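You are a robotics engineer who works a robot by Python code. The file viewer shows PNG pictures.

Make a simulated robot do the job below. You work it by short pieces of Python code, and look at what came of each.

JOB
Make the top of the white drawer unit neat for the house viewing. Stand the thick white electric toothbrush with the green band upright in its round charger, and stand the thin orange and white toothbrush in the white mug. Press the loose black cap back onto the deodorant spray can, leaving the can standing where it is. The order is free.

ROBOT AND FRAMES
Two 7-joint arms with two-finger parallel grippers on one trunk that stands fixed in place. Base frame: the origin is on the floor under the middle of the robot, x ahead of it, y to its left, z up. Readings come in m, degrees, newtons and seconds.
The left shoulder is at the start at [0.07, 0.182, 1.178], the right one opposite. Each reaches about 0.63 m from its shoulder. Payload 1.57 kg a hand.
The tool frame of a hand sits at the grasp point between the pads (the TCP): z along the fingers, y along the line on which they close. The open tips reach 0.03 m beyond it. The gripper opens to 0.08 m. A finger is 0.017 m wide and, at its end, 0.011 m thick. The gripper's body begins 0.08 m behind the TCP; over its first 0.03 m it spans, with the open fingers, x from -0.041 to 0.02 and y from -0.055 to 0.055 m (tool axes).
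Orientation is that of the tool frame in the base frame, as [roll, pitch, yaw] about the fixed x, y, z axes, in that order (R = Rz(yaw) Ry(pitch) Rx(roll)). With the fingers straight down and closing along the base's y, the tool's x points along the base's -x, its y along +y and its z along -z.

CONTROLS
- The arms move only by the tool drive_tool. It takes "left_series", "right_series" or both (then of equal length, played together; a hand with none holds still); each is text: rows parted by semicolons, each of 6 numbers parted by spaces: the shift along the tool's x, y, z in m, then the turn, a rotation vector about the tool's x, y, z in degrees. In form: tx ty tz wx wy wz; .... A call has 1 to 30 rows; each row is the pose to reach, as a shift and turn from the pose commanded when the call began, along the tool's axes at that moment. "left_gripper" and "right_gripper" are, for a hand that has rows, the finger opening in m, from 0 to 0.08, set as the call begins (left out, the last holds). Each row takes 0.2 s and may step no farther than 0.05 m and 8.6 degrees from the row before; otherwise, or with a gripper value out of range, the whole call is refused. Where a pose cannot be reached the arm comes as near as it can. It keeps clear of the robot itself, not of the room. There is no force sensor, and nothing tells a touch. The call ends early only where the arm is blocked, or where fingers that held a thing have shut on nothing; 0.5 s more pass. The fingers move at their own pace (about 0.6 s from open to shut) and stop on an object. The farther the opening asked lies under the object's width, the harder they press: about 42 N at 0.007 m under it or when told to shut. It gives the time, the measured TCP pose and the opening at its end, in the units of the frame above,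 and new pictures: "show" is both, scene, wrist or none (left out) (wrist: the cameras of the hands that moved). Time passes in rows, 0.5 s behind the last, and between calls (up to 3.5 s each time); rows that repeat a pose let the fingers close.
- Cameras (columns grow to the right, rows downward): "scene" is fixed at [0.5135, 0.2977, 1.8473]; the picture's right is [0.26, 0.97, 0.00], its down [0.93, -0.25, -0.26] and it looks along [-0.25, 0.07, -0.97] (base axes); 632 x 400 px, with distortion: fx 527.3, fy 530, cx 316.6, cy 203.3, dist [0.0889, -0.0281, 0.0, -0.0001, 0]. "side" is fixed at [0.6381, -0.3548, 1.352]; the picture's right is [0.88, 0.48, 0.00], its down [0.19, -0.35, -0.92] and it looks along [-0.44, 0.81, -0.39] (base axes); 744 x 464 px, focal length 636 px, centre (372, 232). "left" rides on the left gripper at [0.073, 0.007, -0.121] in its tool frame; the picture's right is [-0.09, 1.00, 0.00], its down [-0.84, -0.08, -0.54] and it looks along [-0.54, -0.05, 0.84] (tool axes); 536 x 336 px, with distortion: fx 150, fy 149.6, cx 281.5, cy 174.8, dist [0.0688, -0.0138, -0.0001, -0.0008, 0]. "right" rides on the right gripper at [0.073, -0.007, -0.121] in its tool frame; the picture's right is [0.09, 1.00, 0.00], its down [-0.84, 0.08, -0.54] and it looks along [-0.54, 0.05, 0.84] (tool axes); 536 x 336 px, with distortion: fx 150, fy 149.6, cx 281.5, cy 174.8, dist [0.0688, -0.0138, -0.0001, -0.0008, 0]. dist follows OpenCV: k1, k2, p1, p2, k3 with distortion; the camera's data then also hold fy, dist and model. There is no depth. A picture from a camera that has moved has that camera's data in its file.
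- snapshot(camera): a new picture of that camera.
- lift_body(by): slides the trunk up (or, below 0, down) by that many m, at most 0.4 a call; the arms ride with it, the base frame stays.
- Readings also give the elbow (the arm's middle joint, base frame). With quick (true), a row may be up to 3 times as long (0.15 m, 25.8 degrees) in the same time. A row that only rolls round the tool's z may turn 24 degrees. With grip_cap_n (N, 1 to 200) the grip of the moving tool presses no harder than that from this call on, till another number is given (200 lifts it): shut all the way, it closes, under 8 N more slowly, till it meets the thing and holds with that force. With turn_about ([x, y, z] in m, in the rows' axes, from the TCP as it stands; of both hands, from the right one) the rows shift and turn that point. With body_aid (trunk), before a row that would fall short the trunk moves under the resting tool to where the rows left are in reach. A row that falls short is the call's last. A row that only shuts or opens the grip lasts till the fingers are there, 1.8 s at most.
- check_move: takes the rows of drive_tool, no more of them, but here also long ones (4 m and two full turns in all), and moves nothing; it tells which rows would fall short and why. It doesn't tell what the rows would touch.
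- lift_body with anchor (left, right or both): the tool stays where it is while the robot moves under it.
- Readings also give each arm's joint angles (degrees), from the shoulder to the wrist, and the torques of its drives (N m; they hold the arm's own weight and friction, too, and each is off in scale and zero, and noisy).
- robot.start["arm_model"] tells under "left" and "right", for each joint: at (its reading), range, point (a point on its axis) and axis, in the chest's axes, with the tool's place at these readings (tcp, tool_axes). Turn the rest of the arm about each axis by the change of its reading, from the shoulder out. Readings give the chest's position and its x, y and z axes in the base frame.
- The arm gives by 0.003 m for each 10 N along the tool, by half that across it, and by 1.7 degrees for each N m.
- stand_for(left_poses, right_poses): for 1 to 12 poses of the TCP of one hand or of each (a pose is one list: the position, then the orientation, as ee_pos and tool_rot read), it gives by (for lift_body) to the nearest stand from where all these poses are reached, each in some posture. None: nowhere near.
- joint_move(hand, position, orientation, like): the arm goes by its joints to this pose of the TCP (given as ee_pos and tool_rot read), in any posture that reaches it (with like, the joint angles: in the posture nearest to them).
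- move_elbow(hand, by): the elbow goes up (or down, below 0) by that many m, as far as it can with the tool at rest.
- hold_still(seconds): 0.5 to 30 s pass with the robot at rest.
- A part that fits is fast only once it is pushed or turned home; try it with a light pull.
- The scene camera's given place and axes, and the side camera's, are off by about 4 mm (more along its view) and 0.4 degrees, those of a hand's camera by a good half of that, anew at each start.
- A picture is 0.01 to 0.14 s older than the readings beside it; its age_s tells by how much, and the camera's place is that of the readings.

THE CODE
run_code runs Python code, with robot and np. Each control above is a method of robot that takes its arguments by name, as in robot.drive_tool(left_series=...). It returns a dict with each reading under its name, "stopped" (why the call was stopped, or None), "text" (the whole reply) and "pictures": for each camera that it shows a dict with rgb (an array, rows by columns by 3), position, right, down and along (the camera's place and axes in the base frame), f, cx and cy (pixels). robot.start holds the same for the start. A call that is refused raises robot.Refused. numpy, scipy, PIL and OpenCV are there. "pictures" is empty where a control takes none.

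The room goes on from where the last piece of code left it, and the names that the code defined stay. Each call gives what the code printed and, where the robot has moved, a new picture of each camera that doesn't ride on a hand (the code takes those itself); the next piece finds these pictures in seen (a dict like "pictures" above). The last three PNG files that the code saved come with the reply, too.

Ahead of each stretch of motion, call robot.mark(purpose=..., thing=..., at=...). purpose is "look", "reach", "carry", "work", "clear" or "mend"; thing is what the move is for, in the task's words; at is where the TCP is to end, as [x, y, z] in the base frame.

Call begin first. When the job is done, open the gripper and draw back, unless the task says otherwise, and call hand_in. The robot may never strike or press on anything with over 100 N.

Request:
begin()

```text
The code runs in /workdir/runs/start0.
time: 0.0
left_ee_pos: [0.1828, 0.2119, 1.1864]
left_tool_rot: [-179.9, -0.1, -180.0]
left_grip_width: 0.0801
left_joint angles: [19.0, 131.9, 31.5, 121.0, -26.2, 103.2, -135.5]
left_joint torques: [0.95, 2.81, 1.57, -2.17, 0.01, 0.01, 0.0]
left_elbow: [0.0372, 0.3365, 1.3316]
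right_ee_pos: [0.2282, 0.0228, 1.1482]
right_tool_rot: [180.0, -0.1, -179.9]
right_grip_width: 0.0802
right_joint angles: [120.1, 2.2, -69.8, 96.6, -56.4, 104.9, -75.6]
right_joint torques: [4.15, 1.49, 2.73, -1.27, 0.01, -0.02, 0.01]
right_elbow: [0.2549, -0.1684, 1.2957]
trunk travel left (down, up): [-0.816, 0.124]
chest position: [0.0016, 0.0023, 1.1789]
chest axes: [[1.0, 0.0, -0.0013], [0.0, 1.0, -0.0013], [0.0013, 0.0013, 1.0]]
at 0 s; pictures: scene, side
```

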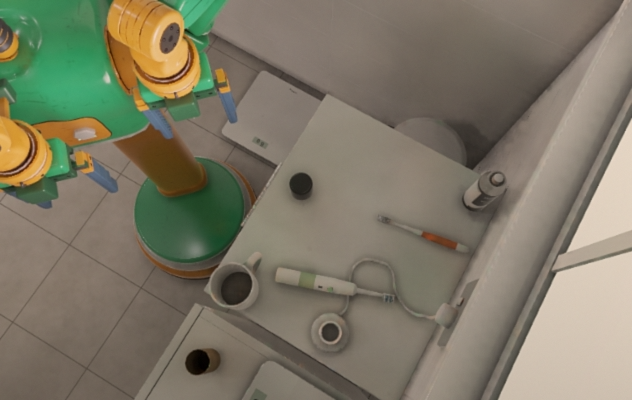

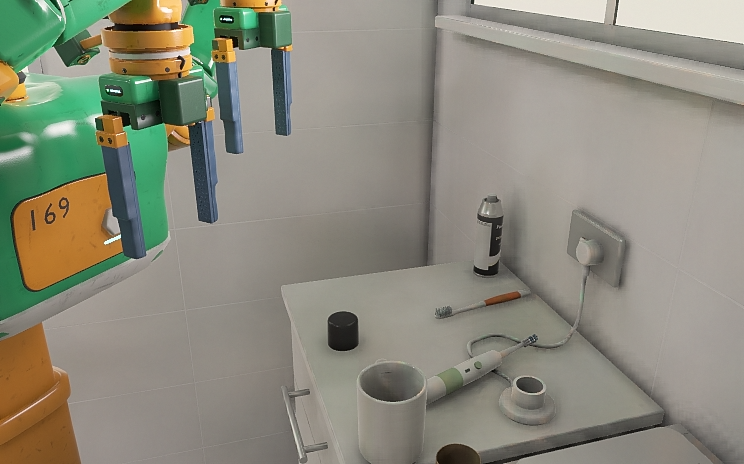

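```python
from PIL import Image
import cv2, json
print(robot.start.keys())
for k,v in robot.start.items():
    if k not in ('pictures',): print(k, v)
P={}
for c in ['scene','side','left','right']:
    r=robot.snapshot(camera=c)
    p=r['pictures'][c]; P[c]=p
    print(c,{k:v for k,v in p.items() if k!='rgb'})
def save(p,name,box=None,s=3):
    im=Image.fromarray(p['rgb'] if isinstance(p,dict) else p)
    if box: im=im.crop(box)
    im=im.resize((int(im.width*s),int(im.height*s)),Image.BICUBIC); im.save(name)
save(P['scene'],'a.png',(180,80,540,400),4)
save(P['side'],'b.png',(270,170,690,464),3.5)
save(np.vstack([P['left']['rgb'],P['right']['rgb']]),'c.png',None,2)
```

```text
dict_keys(['stopped', 'text', 'time', 'left_ee_pos', 'left_tool_rot', 'left_grip_width', 'left_joint angles', 'left_joint torques', 'left_elbow', 'right_ee_pos', 'right_tool_rot', 'right_grip_width', 'right_joint angles', 'right_joint torques', 'right_elbow', 'trunk travel left (down, up)', 'chest position', 'chest axes', 'pictures', 'arm_model'])
stopped None
text time: 0.0
left_ee_pos: [0.1828, 0.2119, 1.1864]
left_tool_rot: [-179.9, -0.1, -180.0]
left_grip_width: 0.0801
left_joint angles: [19.0, 131.9, 31.5, 121.0, -26.2, 103.2, -135.5]
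left_joint torques: [0.95, 2.81, 1.57, -2.17, 0.01, 0.01, 0.0]
left_elbow: [0.0372, 0.3365, 1.3316]
right_ee_pos: [0.2282, 0.0228, 1.1482]
right_tool_rot: [180.0, -0.1, -179.9]
right_grip_width: 0.0802
right_joint angles: [120.1, 2.2, -69.8, 96.6, -56.4, 104.9, -75.6]
right_joint torques: [4.15, 1.49, 2.73, -1.27, 0.01, -0.02, 0.01]
right_elbow: [0.2549, -0.1684, 1.2957]
trunk travel left (down, up): [-0.816, 0.124]
chest position: [0.0016, 0.0023, 1.1789]
chest axes: [[1.0, 0.0, -0.0013], [0.0, 1.0, -0.0013], [0.0013, 0.0013, 1.0]]
time 0.0
left_ee_pos [0.1828, 0.2119, 1.1864]
left_tool_rot [-179.9, -0.1, -180.0]
left_grip_width 0.0801
left_joint angles [19.0, 131.9, 31.5, 121.0, -26.2, 103.2, -135.5]
left_joint torques [0.95, 2.81, 1.57, -2.17, 0.01, 0.01, 0.0]
left_elbow [0.0372, 0.3365, 1.3316]
right_ee_pos [0.2282, 0.0228, 1.1482]
right_tool_rot [180.0, -0.1, -179.9]
right_grip_width 0.0802
right_joint angles [120.1, 2.2, -69.8, 96.6, -56.4, 104.9, -75.6]
right_joint torques [4.15, 1.49, 2.73, -1.27, 0.01, -0.02, 0.01]
right_elbow [0.2549, -0.1684, 1.2957]
trunk travel left (down, up) [-0.816, 0.124]
chest position [0.0016, 0.0023, 1.1789]
chest axes [[1.0, 0.0, -0.0013], [0.0, 1.0, -0.0013], [0.0013, 0.0013, 1.0]]
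arm_model {'left': {'at': [18.98, 131.95, 31.5, 120.96, -26.21, 103.17, -135.53], 'range': [[-66.0, 170.0], [-23.0, 147.0], [-147.0, 147.0], [2.0, 144.0], [-164.0, 164.0], [-115.0, 115.0], [-172.0, 172.0]], 'point': [[0.0685, 0.1282, 0.0001], [0.0685, 0.1805, 0.0001], [0.0542, 0.2291, 0.0416], [0.036, 0.3349, 0.1528], [0.0845, 0.3011, 0.1871], [0.1797, 0.2075, 0.2183], [0.1798, 0.2076, 0.1633]], 'axis': [[0.0, -1.0, -0.0013], [0.9452, -0.0004, 0.3265], [0.2183, -0.7429, -0.6328], [0.7009, 0.5706, -0.4281], [-0.6946, 0.6824, -0.2278], [0.7004, 0.7137, 0.0023], [-0.0015, -0.0017, 1.0]], 'slides': [False, False, False, False, False, False, False], 'tcp': [0.18, 0.2079, 0.0083], 'tool_axes': [[-1.0, -0.0001, -0.0016], [-0.0001, 1.0, 0.0017], [0.0015, 0.0017, -1.0]]}, 'right': {'at': [120.15, 2.25, -69.75, 96.65, -56.38, 104.91, -75.56], 'range': [[-66.0, 170.0], [-23.0, 147.0], [-147.0, 147.0], [2.0, 144.0], [-164.0, 164.0], [-115.0, 115.0], [-172.0, 172.0]], 'point': [[0.0685, -0.1314, -0.0003], [0.0685, -0.1836, -0.0004], [0.1251, -0.1862, 0.0326], [0.2539, -0.1713, 0.1166], [0.2571, -0.1095, 0.1453], [0.2241, 0.0188, 0.1807], [0.2241, 0.0189, 0.1257]], 'axis': [[0.0, -1.0, -0.0013], [0.5033, 0.0012, -0.8641], [0.8634, -0.0399, 0.5029], [-0.4839, -0.3469, 0.8034], [-0.2414, 0.9354, 0.2585], [-0.9684, -0.2494, -0.0019], [0.0015, 0.0016, -1.0]], 'slides': [False, False, False, False, False, False, False], 'tcp': [0.2244, 0.0191, -0.0293], 'tool_axes': [[-1.0, 0.0, -0.0015], [0.0, 1.0, 0.0016], [0.0015, 0.0016, -1.0]]}}
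scene {'position': array([0.5135, 0.2977, 1.8473]), 'right': array([0.2576, 0.9663, 0.    ]), 'down': array([ 0.934 , -0.249 , -0.2564]), 'along': array([-0.2478,  0.066 , -0.9666]), 'f': 527.3, 'cx': 316.6, 'cy': 203.3, 'fy': 530.0, 'dist': array([ 0.0889, -0.0281,  0.    , -0.0001,  0.    ]), 'model': 'radial', 'age_s': 0.029}
side {'position': array([ 0.6381, -0.3548,  1.352 ]), 'right': array([0.879 , 0.4768, 0.    ]), 'down': array([ 0.1878, -0.3463, -0.9191]), 'along': array([-0.4382,  0.8079, -0.3939]), 'f': 635.6, 'cx': 372.0, 'cy': 232.0, 'age_s': 0.049}
left {'position': array([0.1094, 0.218 , 1.3068]), 'right': array([ 9.320e-02,  9.957e-01, -2.000e-04]), 'down': array([ 0.8373, -0.0783,  0.5412]), 'along': array([ 0.5389, -0.0506, -0.8409]), 'f': 150.0, 'cx': 281.5, 'cy': 174.8, 'fy': 149.6, 'dist': array([ 0.0688, -0.0138, -0.0001, -0.0008,  0.    ]), 'model': 'radial', 'age_s': 0.041}
right {'position': array([0.1557, 0.0173, 1.2703]), 'right': array([-0.0921,  0.9957, -0.0017]), 'down': array([0.837 , 0.0784, 0.5416]), 'along': array([ 0.5395,  0.0484, -0.8406]), 'f': 150.0, 'cx': 281.5, 'cy': 174.8, 'fy': 149.6, 'dist': array([ 0.0688, -0.0138, -0.0001, -0.0008,  0.    ]), 'model': 'radial', 'age_s': 0.041}
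at 0 s; pictures: a.png, b.png, c.png
```

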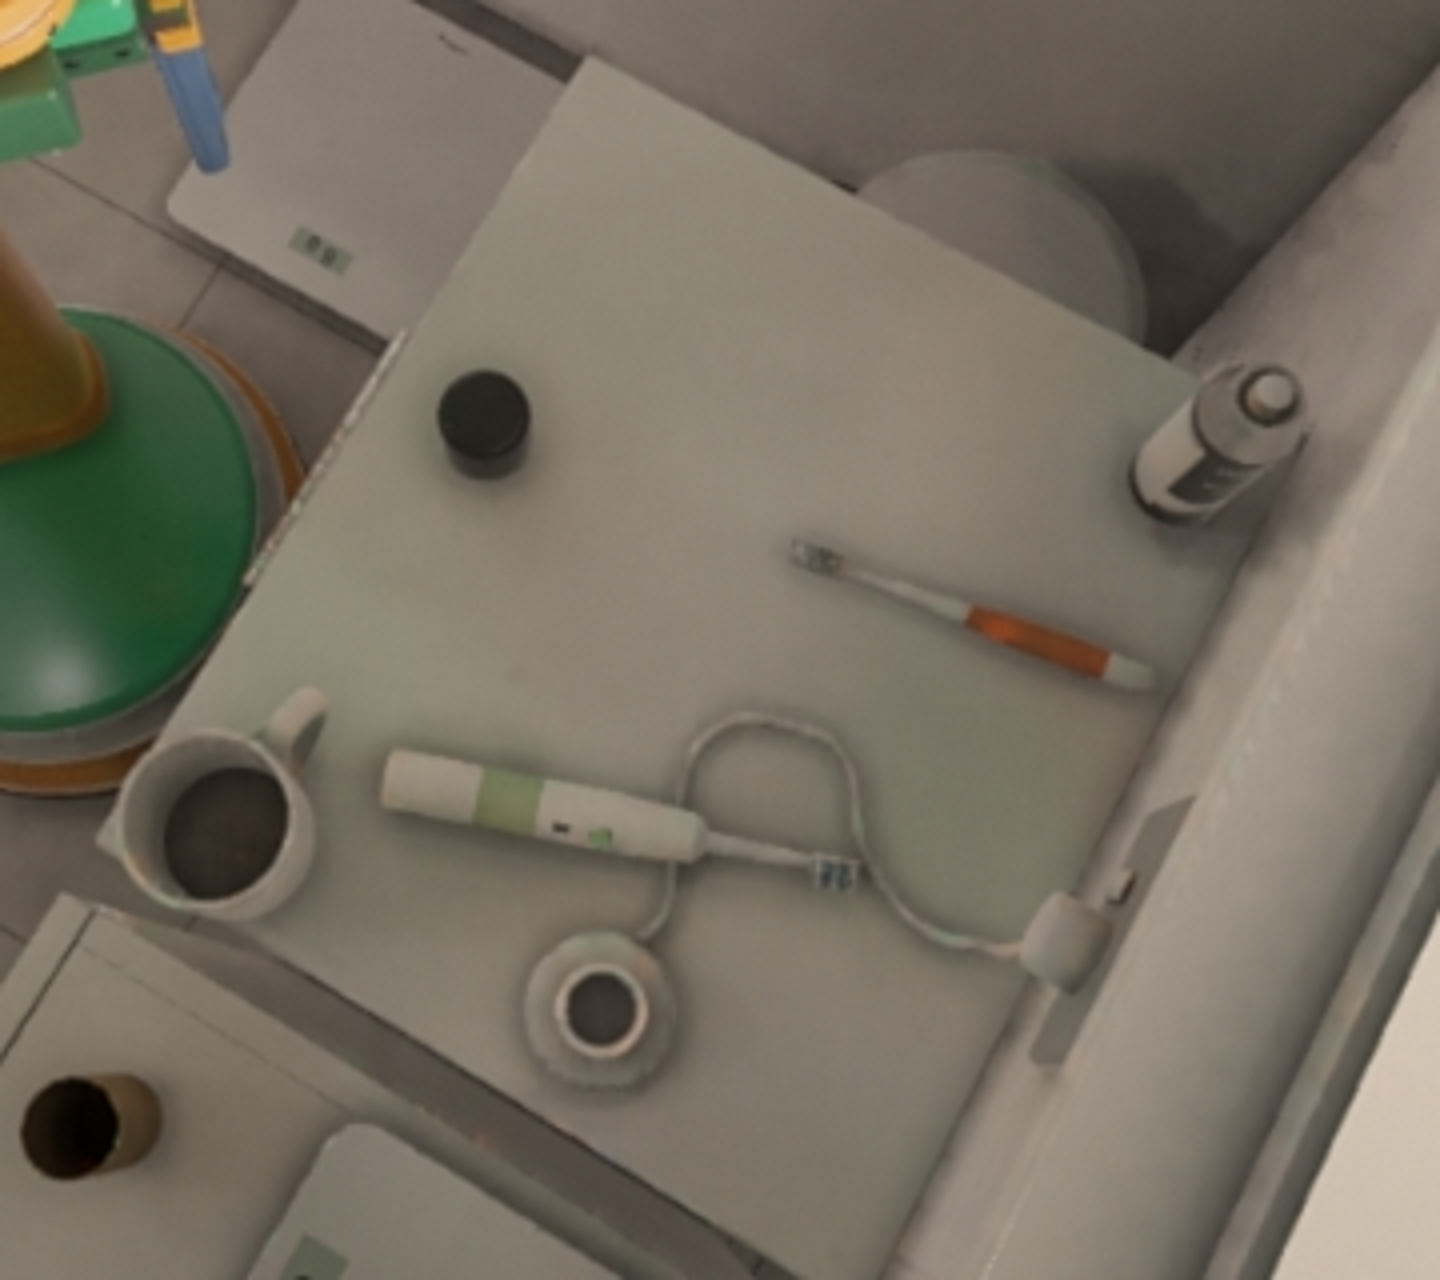

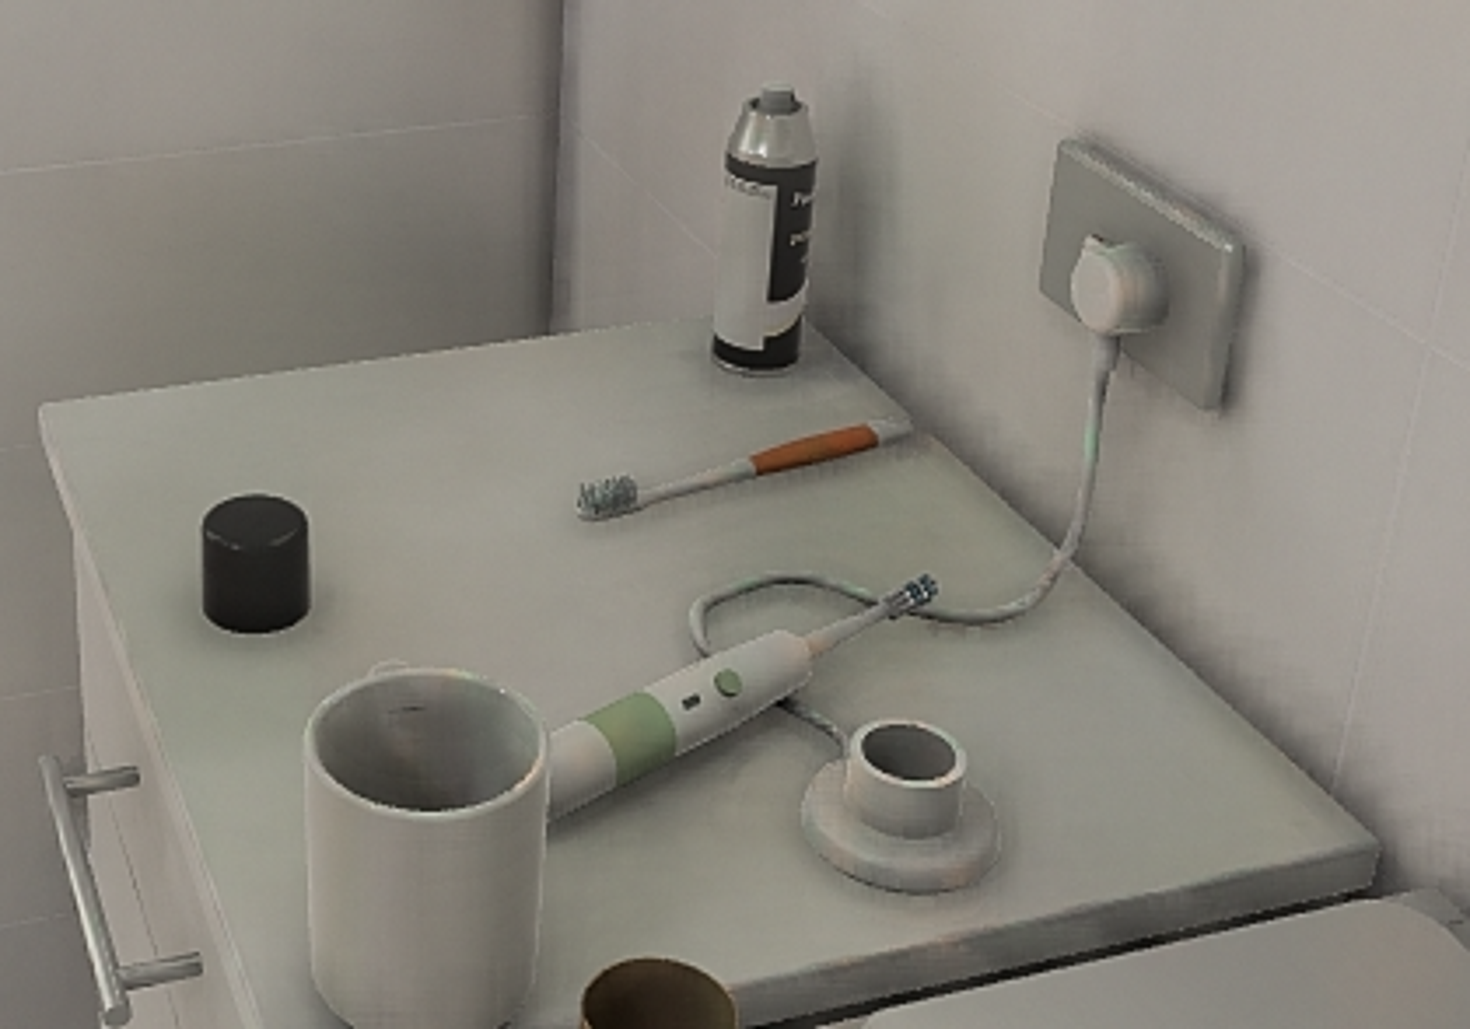

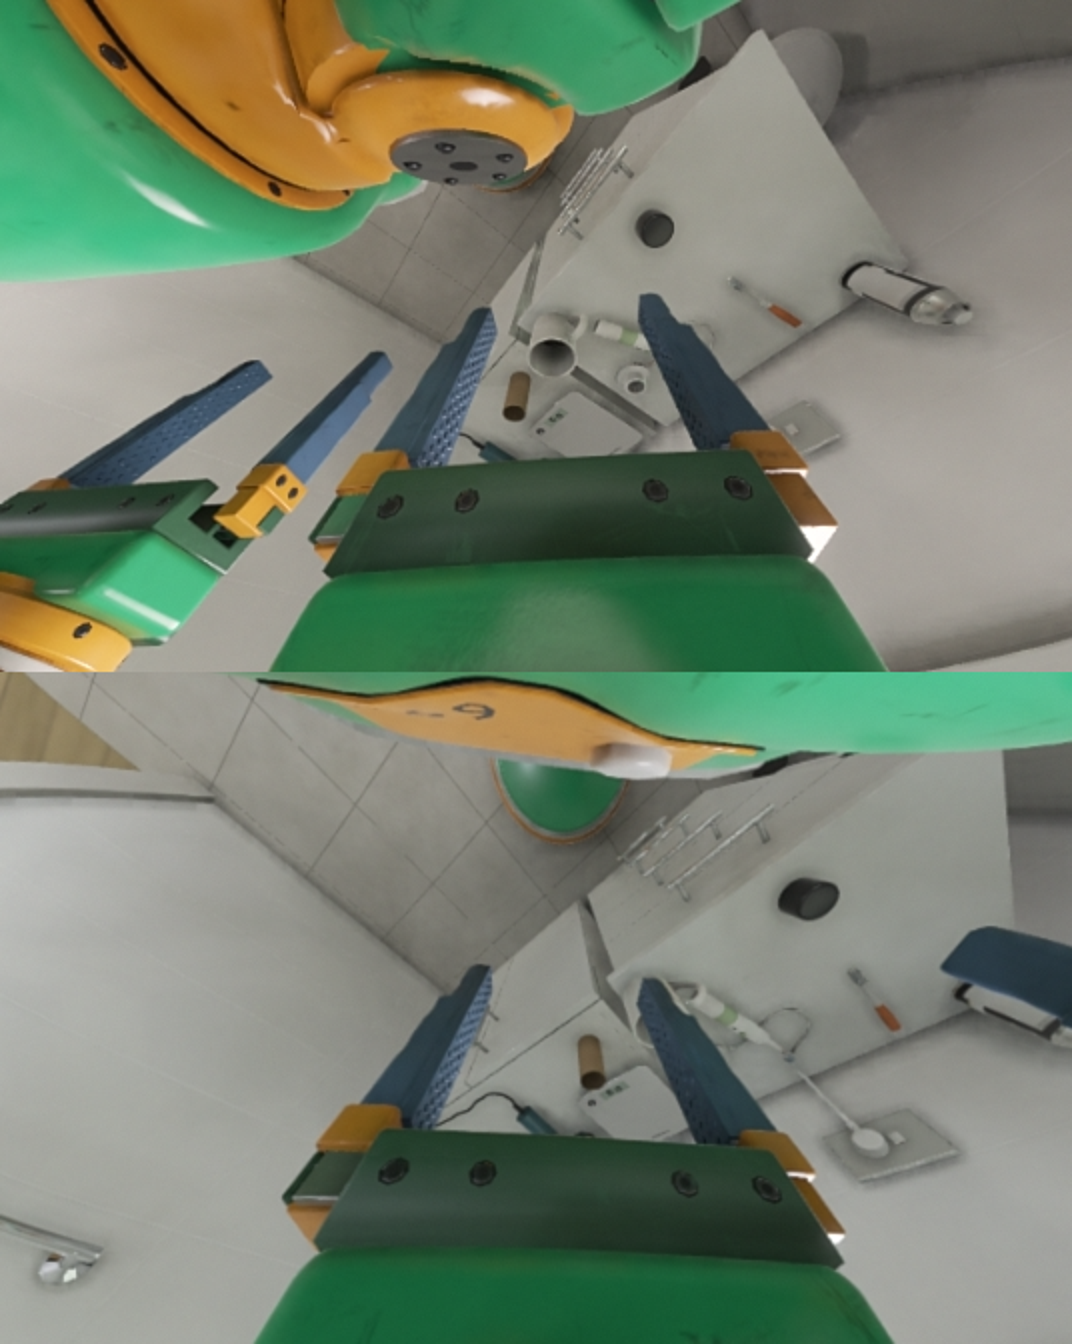

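```python
from scipy.spatial.transform import Rotation as Rot
from scipy.optimize import least_squares
np.set_printoptions(precision=4,suppress=True,linewidth=150)
def KD(p):
    K=np.array([[p['f'],0,p['cx']],[0,p.get('fy',p['f']),p['cy']],[0,0,1.]])
    return K,np.array(p.get('dist',np.zeros(5)),float)
def CR(p): return np.array([p['right'],p['down'],p['along']],float)
def ray(p,uv):
    K,D=KD(p)
    n=cv2.undistortPointsIter(np.array([[uv]],float),K,D,None,None,(3,100,1e-9))[0,0]
    d=CR(p).T@np.array([n[0],n[1],1.]); return np.array(p['position'],float),d/np.linalg.norm(d)
def proj(p,X):
    X=np.atleast_2d(np.array(X,float)); K,D=KD(p)
    Y=(X-np.array(p['position']))@CR(p).T
    return cv2.projectPoints(Y,np.zeros(3),np.zeros(3),K,D)[0][:,0]
def tri(*obs):
    A=np.zeros((3,3));b=np.zeros(3);R=[]
    for p,uv in obs:
        o,d=ray(p,uv);M=np.eye(3)-np.outer(d,d);A+=M;b+=M@o;R.append((o,M))
    X=np.linalg.solve(A,b)
    return X,[round(np.linalg.norm(M@(X-o)),4) for o,M in R]
def onz(p,uv,z):
    o,d=ray(p,uv);return o+d*(z-o[2])/d[2]
sc=P['scene'];sd=P['side']
A=lambda u,v:(180+u/4-0.5,80+v/4-0.5)
B=lambda u,v:(270+u/3.5-0.5,170+v/3.5-0.5)
pts={'corner':(A(589,55),B(39,405)),
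'captop':(A(484,414),B(255,521)),
'nozzle':(A(1273,391),B(778,89)),
'mugtop':(A(205,819),B(427,741)),
'chtop':(A(603,1009),B(906,752)),
'button':(A(600,838),B(729,683)),
'led':(A(561,828),B(691,701)),
'ebrist':(A(835,875),B(920,586)),
'or_l':(A(969,617),B(752,463)),
'or_r':(A(1108,664),B(875,432)),
'or_end':(A(1157,679),B(912,426)),
'or_brist':(A(815,556),B(607,485)),
'plug':(A(1045,935),B(1098,290)),
}
for k,(a,b) in pts.items(): print(k,*tri((sc,a),(sd,b)))
save(P['scene'],'a.png',(190,230,420,370),6)
save(P['scene'],'b.png',(350,150,530,270),8)
save(P['side'],'c.png',(400,180,580,430),6)
```

```text
corner [0.0197 0.4499 0.8185] [np.float64(0.0028), np.float64(0.0028)]
captop [0.211  0.3444 0.8609] [np.float64(0.0021), np.float64(0.0021)]
nozzle [0.3232 0.6706 0.9719] [np.float64(0.0017), np.float64(0.0017)]
mugtop [0.3754 0.178  0.9138] [np.float64(0.0012), np.float64(0.0012)]
chtop [0.4965 0.3271 0.8549] [np.float64(0.0016), np.float64(0.0016)]
button [0.4221 0.3463 0.8482] [np.float64(0.0014), np.float64(0.0014)]
led [0.4128 0.3299 0.847 ] [np.float64(0.0014), np.float64(0.0014)]
ebrist [0.4675 0.4478 0.8493] [np.float64(0.0003), np.float64(0.0003)]
or_l [0.3626 0.5504 0.8278] [np.float64(0.0022), np.float64(0.0022)]
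or_r [0.4034 0.6086 0.8275] [np.float64(0.0006), np.float64(0.0006)]
or_end [0.416  0.6302 0.8238] [np.float64(0.0005), np.float64(0.0005)]
or_brist [0.3153 0.4848 0.8359] [np.float64(0.0025), np.float64(0.0025)]
plug [0.5148 0.5037 0.9718] [np.float64(0.0026), np.float64(0.0026)]
at 0 s; pictures: a.png, b.png, c.png
```

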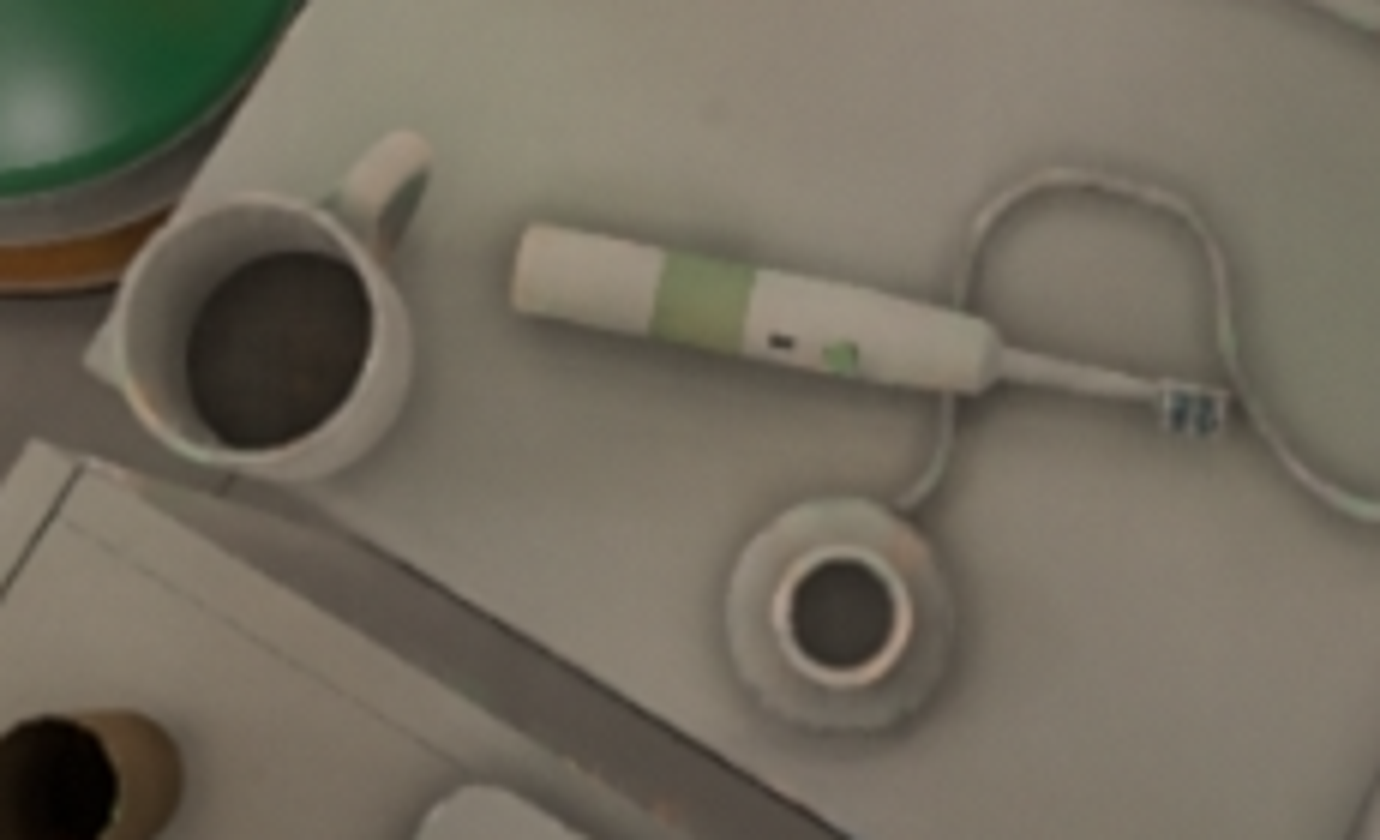

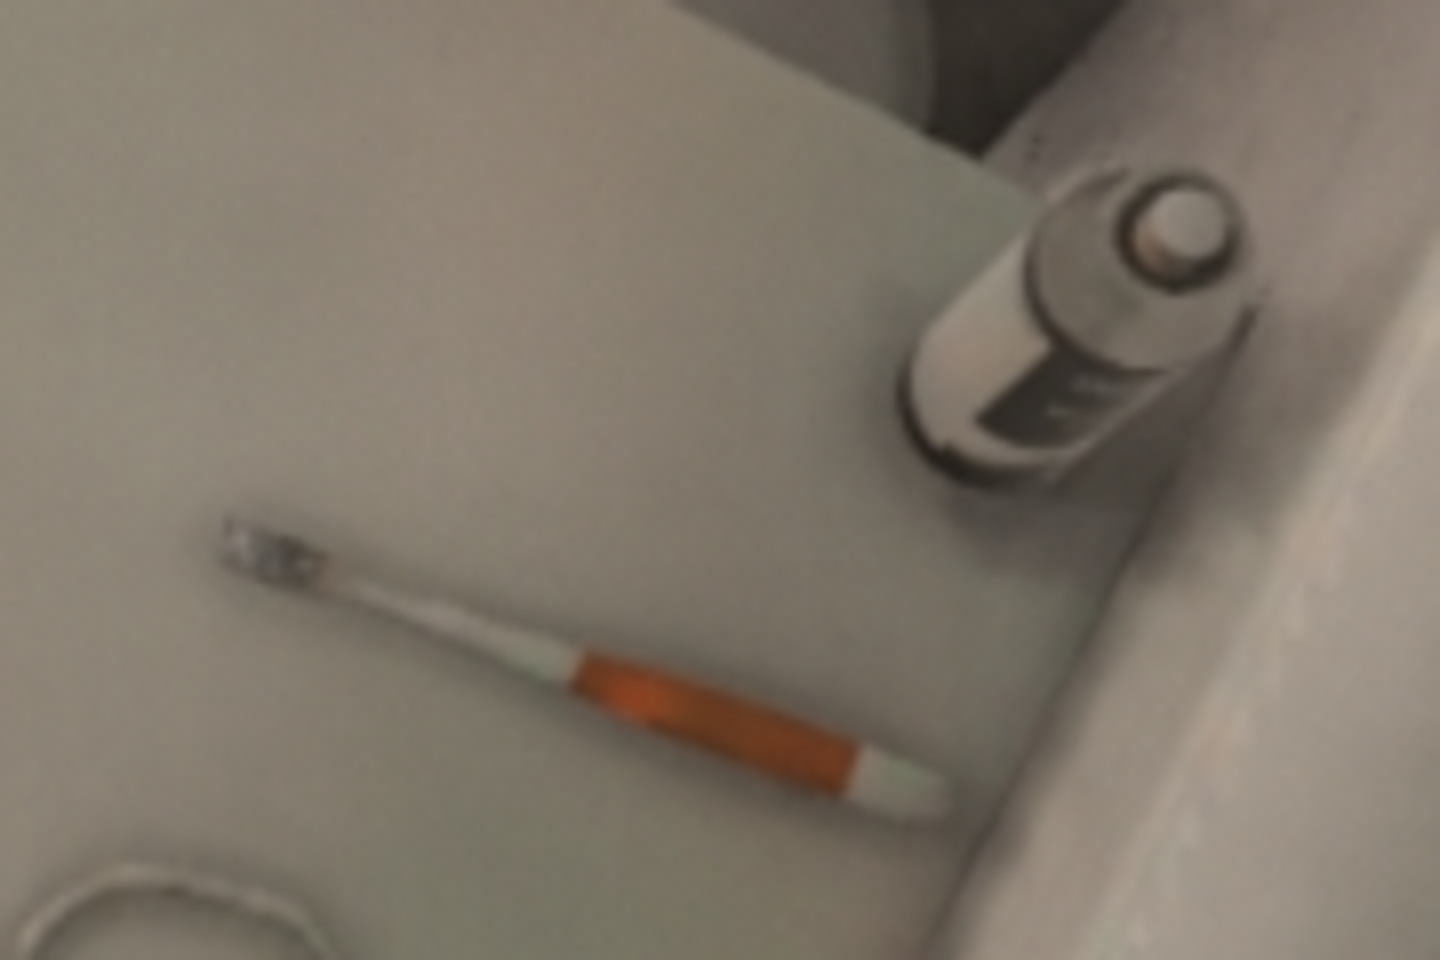

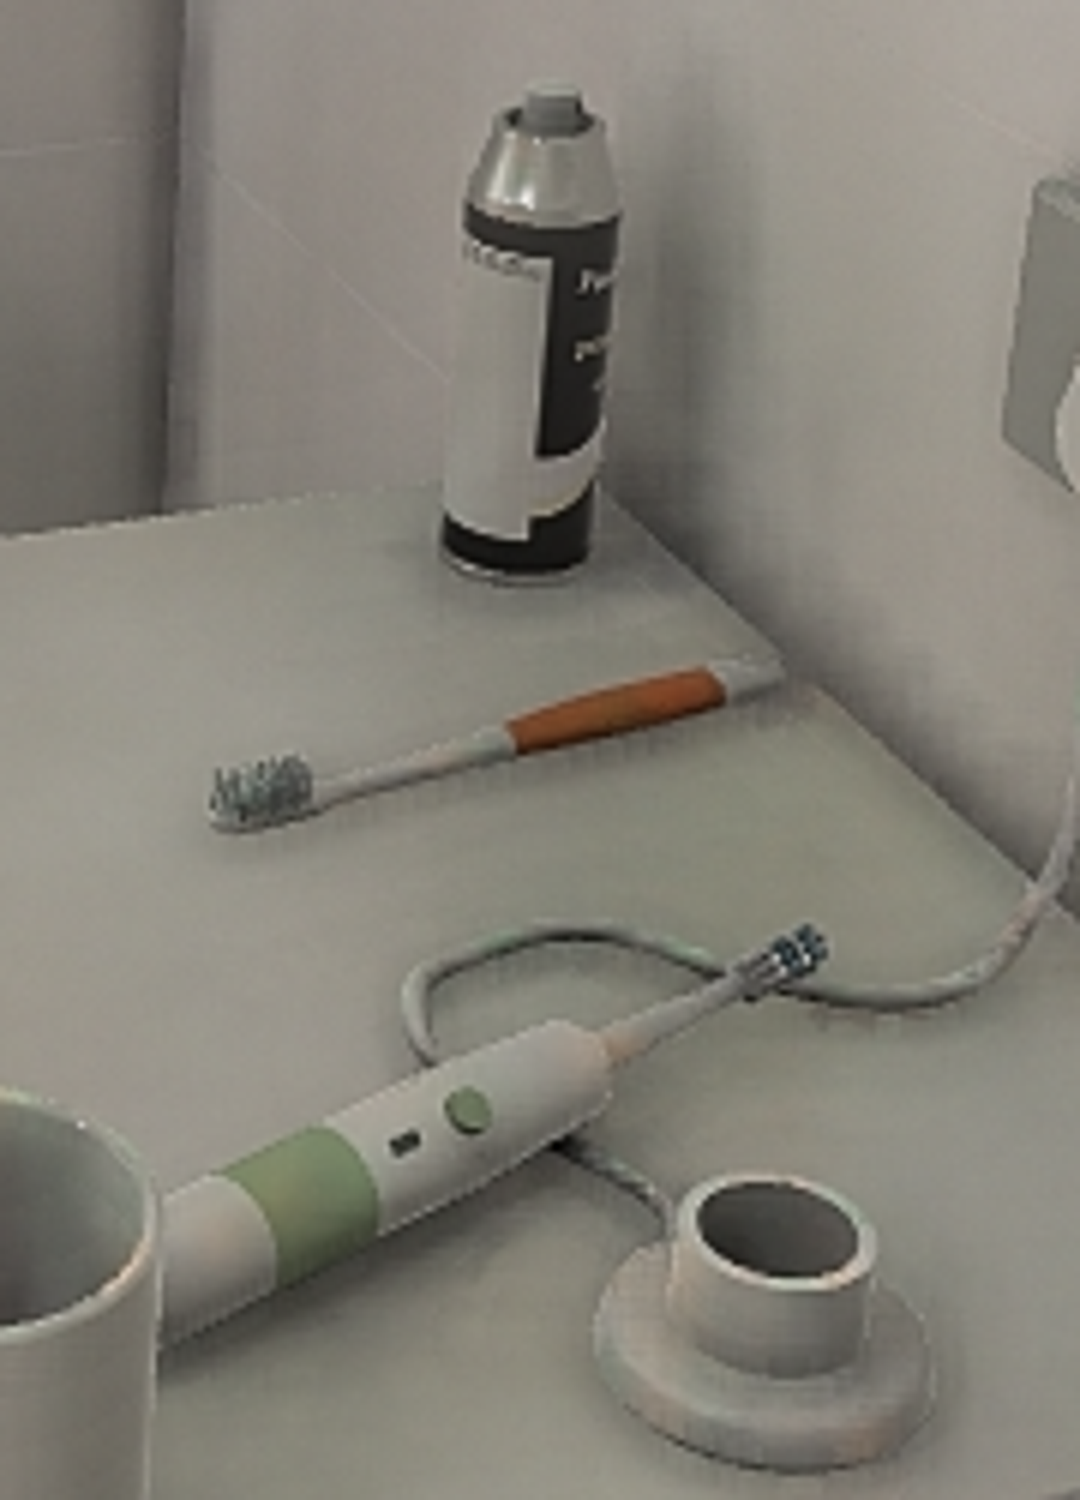

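```python
zt=0.82
for n,a in [('c1',A(589,55)),('c2',A(95,840)),('left',A(1170,359)),('back1',A(1245,570)),('back2',A(885,1280)),('right',A(800,1275))]:
    print(n,onz(sc,a,zt))
for n,a in [('c1',B(39,405)),('c3',B(1375,842)),('back1',B(810,318)),('left',B(700,317)),('fr',B(260,1029))]:
    print(n,onz(sd,a,zt))
save(P['scene'],'a.png',None,2.2)
save(P['side'],'b.png',None,2)
save(P['left'],'c.png',(240,0,536,336),4)
```

```text
c1 [0.0231 0.4507 0.82  ]
c2 [0.3587 0.1136 0.82  ]
left [0.2627 0.6917 0.82  ]
back1 [0.3757 0.691  0.82  ]
back2 [0.6433 0.421  0.82  ]
right [0.6317 0.3844 0.82  ]
c1 [0.018  0.4478 0.82  ]
c3 [0.6511 0.4037 0.82  ]
back1 [0.3304 0.7329 0.82  ]
left [0.2768 0.7052 0.82  ]
fr [0.3396 0.1275 0.82  ]
at 0 s; pictures: a.png, b.png, c.png
```

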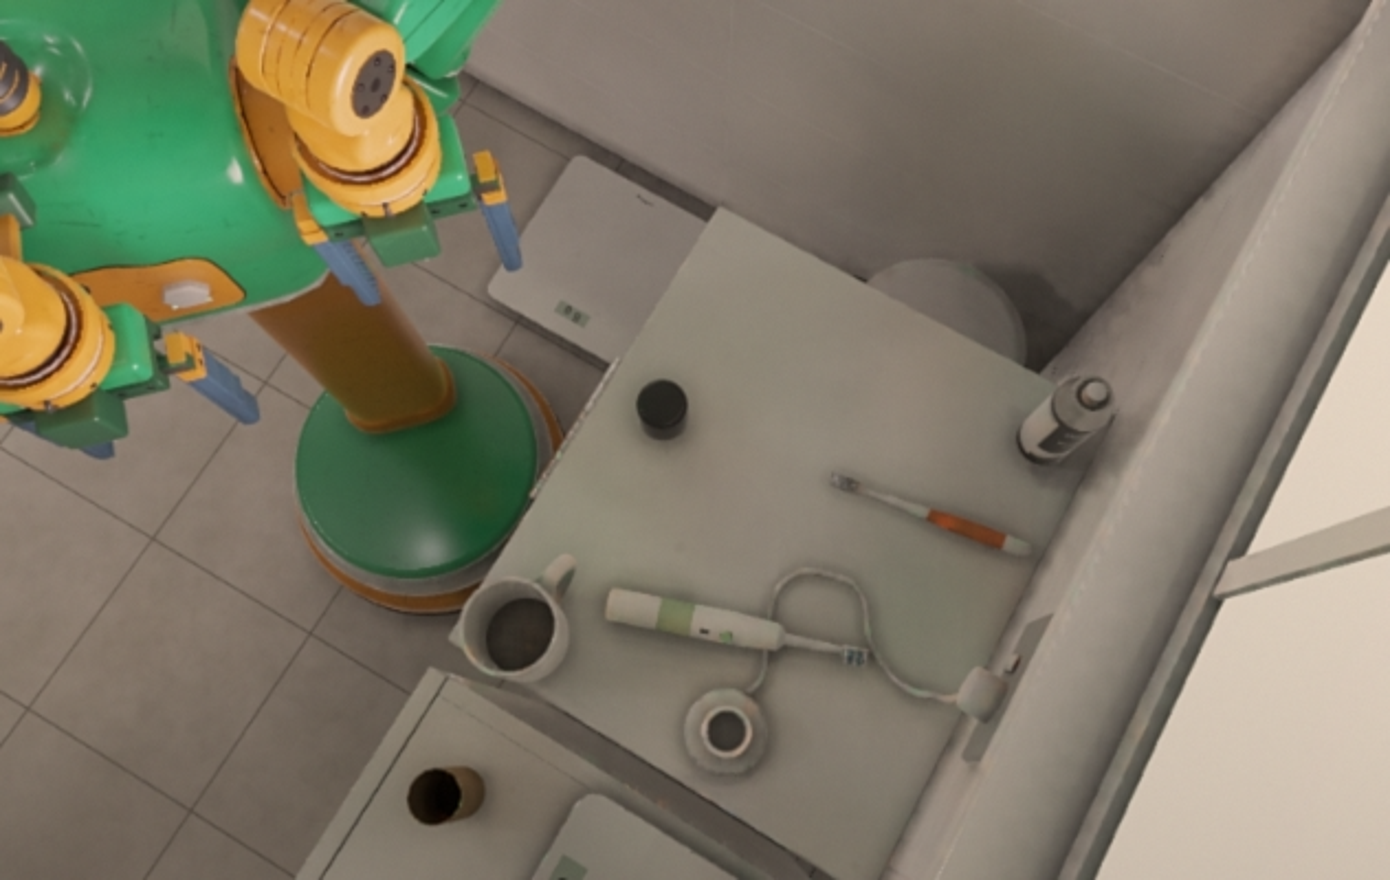

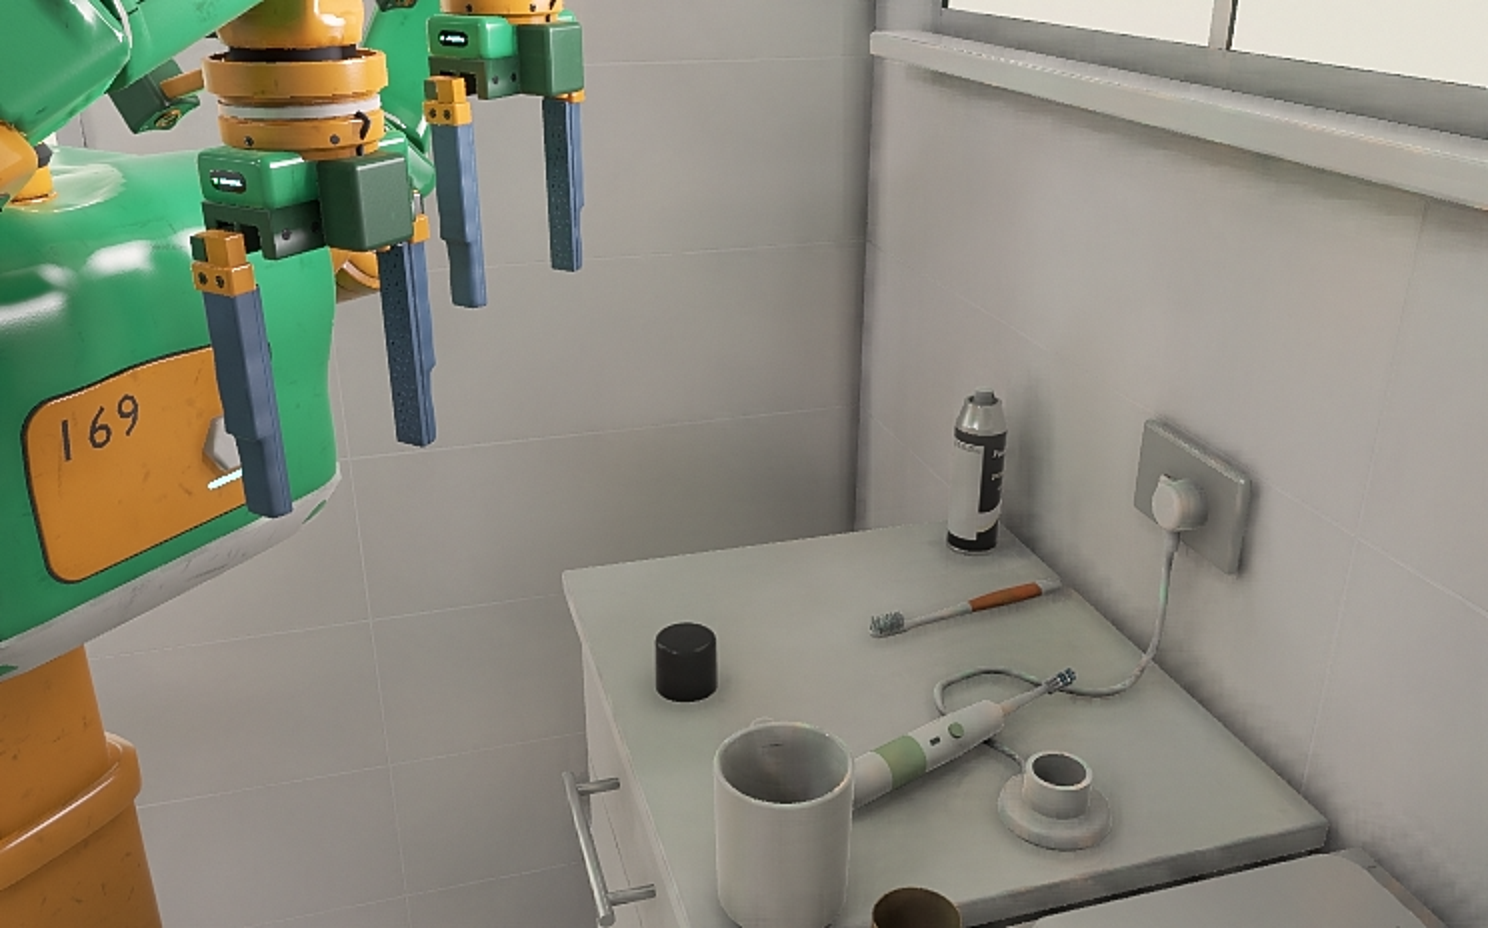

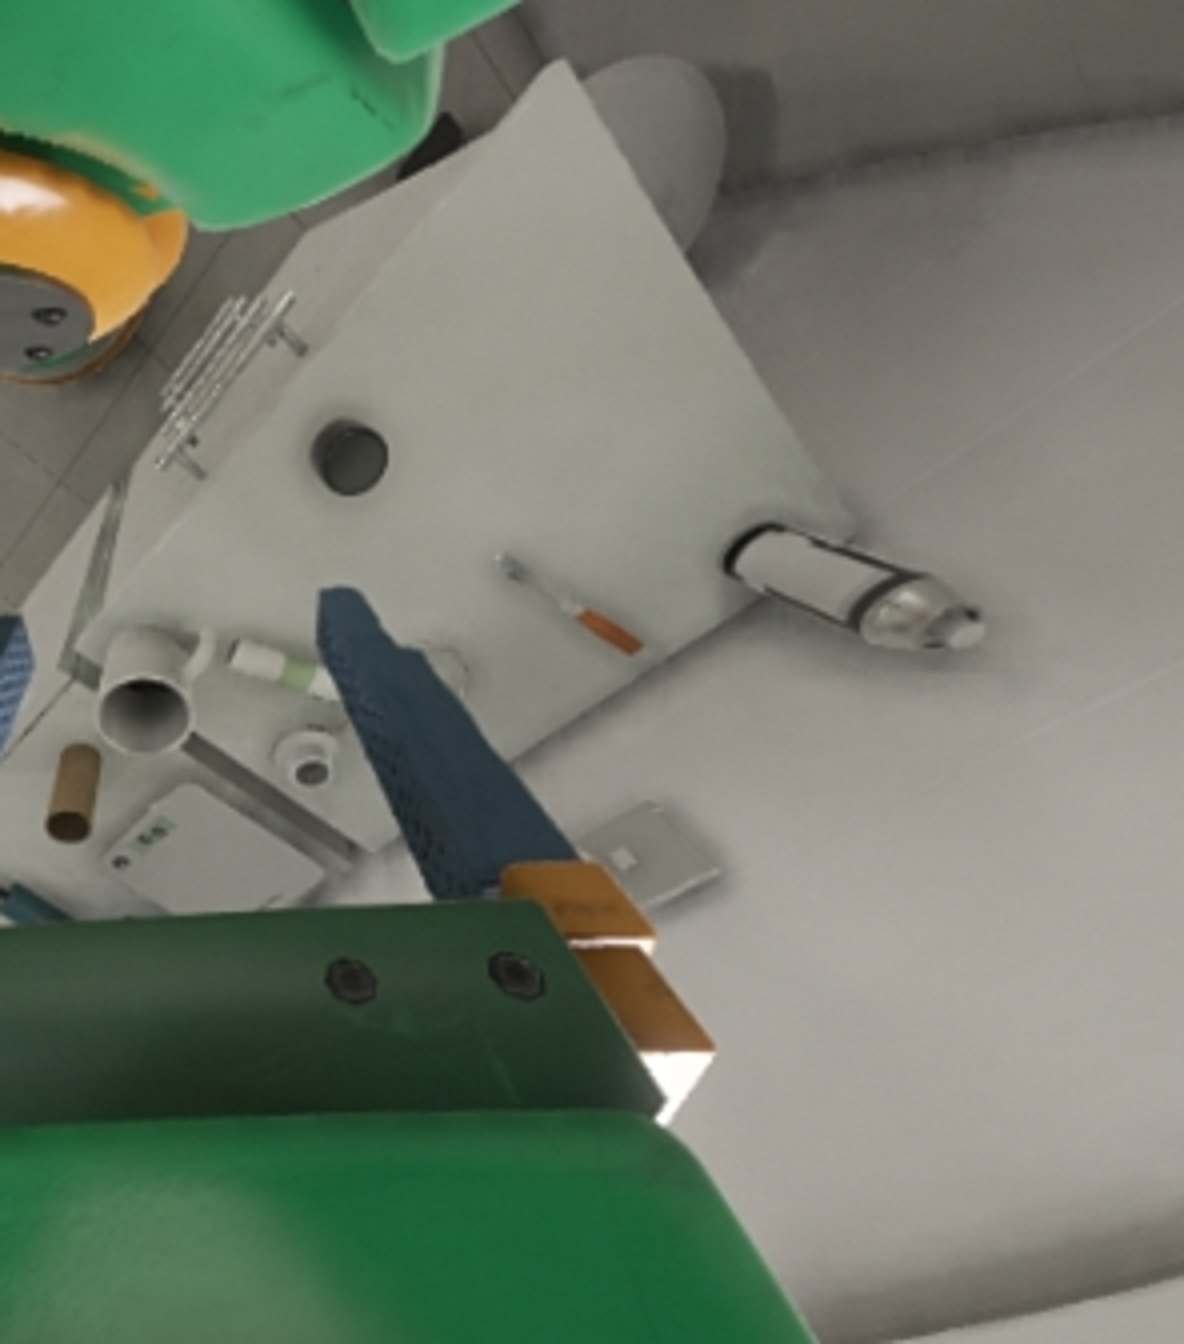

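```python
N=np.array([1,1,0])/2**.5; T=np.array([1,-1,0])/2**.5; Z=np.array([0,0,1.])
def nz(p,uv):
    o,d=ray(p,uv); return np.array([o@N,o[2]]),np.array([d@N,d[2]])
def isect(a,b):
    t=np.linalg.solve(np.array([a[1],-b[1]]).T,b[0]-a[0]); return a[0]+a[1]*t[0]
print('sill top edge',isect(nz(sc,(1195/2.2,330/2.2)),nz(sd,(1100/2,84/2))))
print('sill top edge',isect(nz(sc,(1070/2.2,570/2.2)),nz(sd,(1400/2,150/2))))
print('sill low edge',isect(nz(sc,(1070/2.2,570/2.2)),nz(sd,(1400/2,188/2))))
print('socket corner',tri((sc,A(1195,797)),(sd,B(1066,141))))
print('socket corner',tri((sc,A(1055,1068)),(sd,B(1244,243))))
AM=robot.start['arm_model']
def fk(h,q,chest):
    m=AM[h]; R=np.eye(3); t=np.zeros(3); pts=[]
    for i in range(7):
        p=np.array(m['point'][i]); a=np.array(m['axis'][i]); a/=np.linalg.norm(a)
        pts.append(R@p+t+chest)
        Ri=Rot.from_rotvec(a*np.radians(q[i]-m['at'][i])).as_matrix()
        t=t+R@(p-Ri@p); R=R@Ri
    return R@np.array(m['tcp'])+t+chest, R@np.array(m['tool_axes']).T, np.array(pts)
chest0=np.array(robot.start['chest position'])
for h in ['left','right']:
    print(fk(h,robot.start[h+'_joint angles'],chest0))
    print(fk(h,np.zeros(7),np.zeros(3)))
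save(P['side'],'a.png',(0,0,320,270),4.5)
save(P['scene'],'b.png',(0,0,260,230),5)
```

```text
sill top edge [0.6945 1.2475]
sill top edge [0.6932 1.2471]
sill low edge [0.6969 1.2283]
socket corner (array([0.4814, 0.5691, 1.008 ]), [np.float64(0.0004), np.float64(0.0004)])
socket corner (array([0.5649, 0.4827, 1.0116]), [np.float64(0.0005), np.float64(0.0005)])
(array([0.1814, 0.2103, 1.1871]), array([[-1.    ,  0.    ,  0.001 ],
       [-0.    ,  1.    ,  0.0016],
       [-0.0011,  0.0016, -1.    ]]), array([[0.0701, 0.1305, 1.179 ],
       [0.0701, 0.1828, 1.179 ],
       [0.0558, 0.2314, 1.2205],
       [0.0376, 0.3373, 1.3316],
       [0.0861, 0.3035, 1.3659],
       [0.1812, 0.2099, 1.3971],
       [0.1813, 0.21  , 1.3421]]))
(array([ 0.0693,  0.1815, -0.63  ]), array([[-1.    ,  0.0002,  0.0014],
       [ 0.0002,  1.    ,  0.0014],
       [-0.0015,  0.0014, -1.    ]]), array([[ 0.0685,  0.1282,  0.0001],
       [ 0.0685,  0.1805,  0.0001],
       [ 0.0686,  0.1807, -0.0654],
       [ 0.0911,  0.1809, -0.2183],
       [ 0.0688,  0.1809, -0.2829],
       [ 0.069 ,  0.1811, -0.42  ],
       [ 0.0691,  0.1812, -0.475 ]]))
(array([0.2261, 0.0216, 1.1493]), array([[-1.    , -0.0002,  0.0006],
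       [-0.0002,  1.    ,  0.0011],
       [-0.0006,  0.0011, -1.    ]]), array([[ 0.0701, -0.1291,  1.1786],
       [ 0.0701, -0.1813,  1.1785],
       [ 0.1267, -0.1838,  1.2115],
       [ 0.2556, -0.1688,  1.2953],
       [ 0.2589, -0.107 ,  1.324 ],
       [ 0.226 ,  0.0214,  1.3593],
       [ 0.2259,  0.0214,  1.3043]]))
(array([ 0.0694, -0.1828, -0.6304]), array([[-1.    , -0.    ,  0.0013],
       [-0.    ,  1.    ,  0.0013],
       [-0.0013,  0.0013, -1.    ]]), array([[ 0.0685, -0.1314, -0.0003],
       [ 0.0685, -0.1836, -0.0004],
       [ 0.0686, -0.1835, -0.0659],
       [ 0.0912, -0.1833, -0.2188],
       [ 0.0689, -0.1833, -0.2832],
       [ 0.0691, -0.183 , -0.4204],
       [ 0.0692, -0.183 , -0.4754]]))
at 0 s; pictures: a.png, b.png
```

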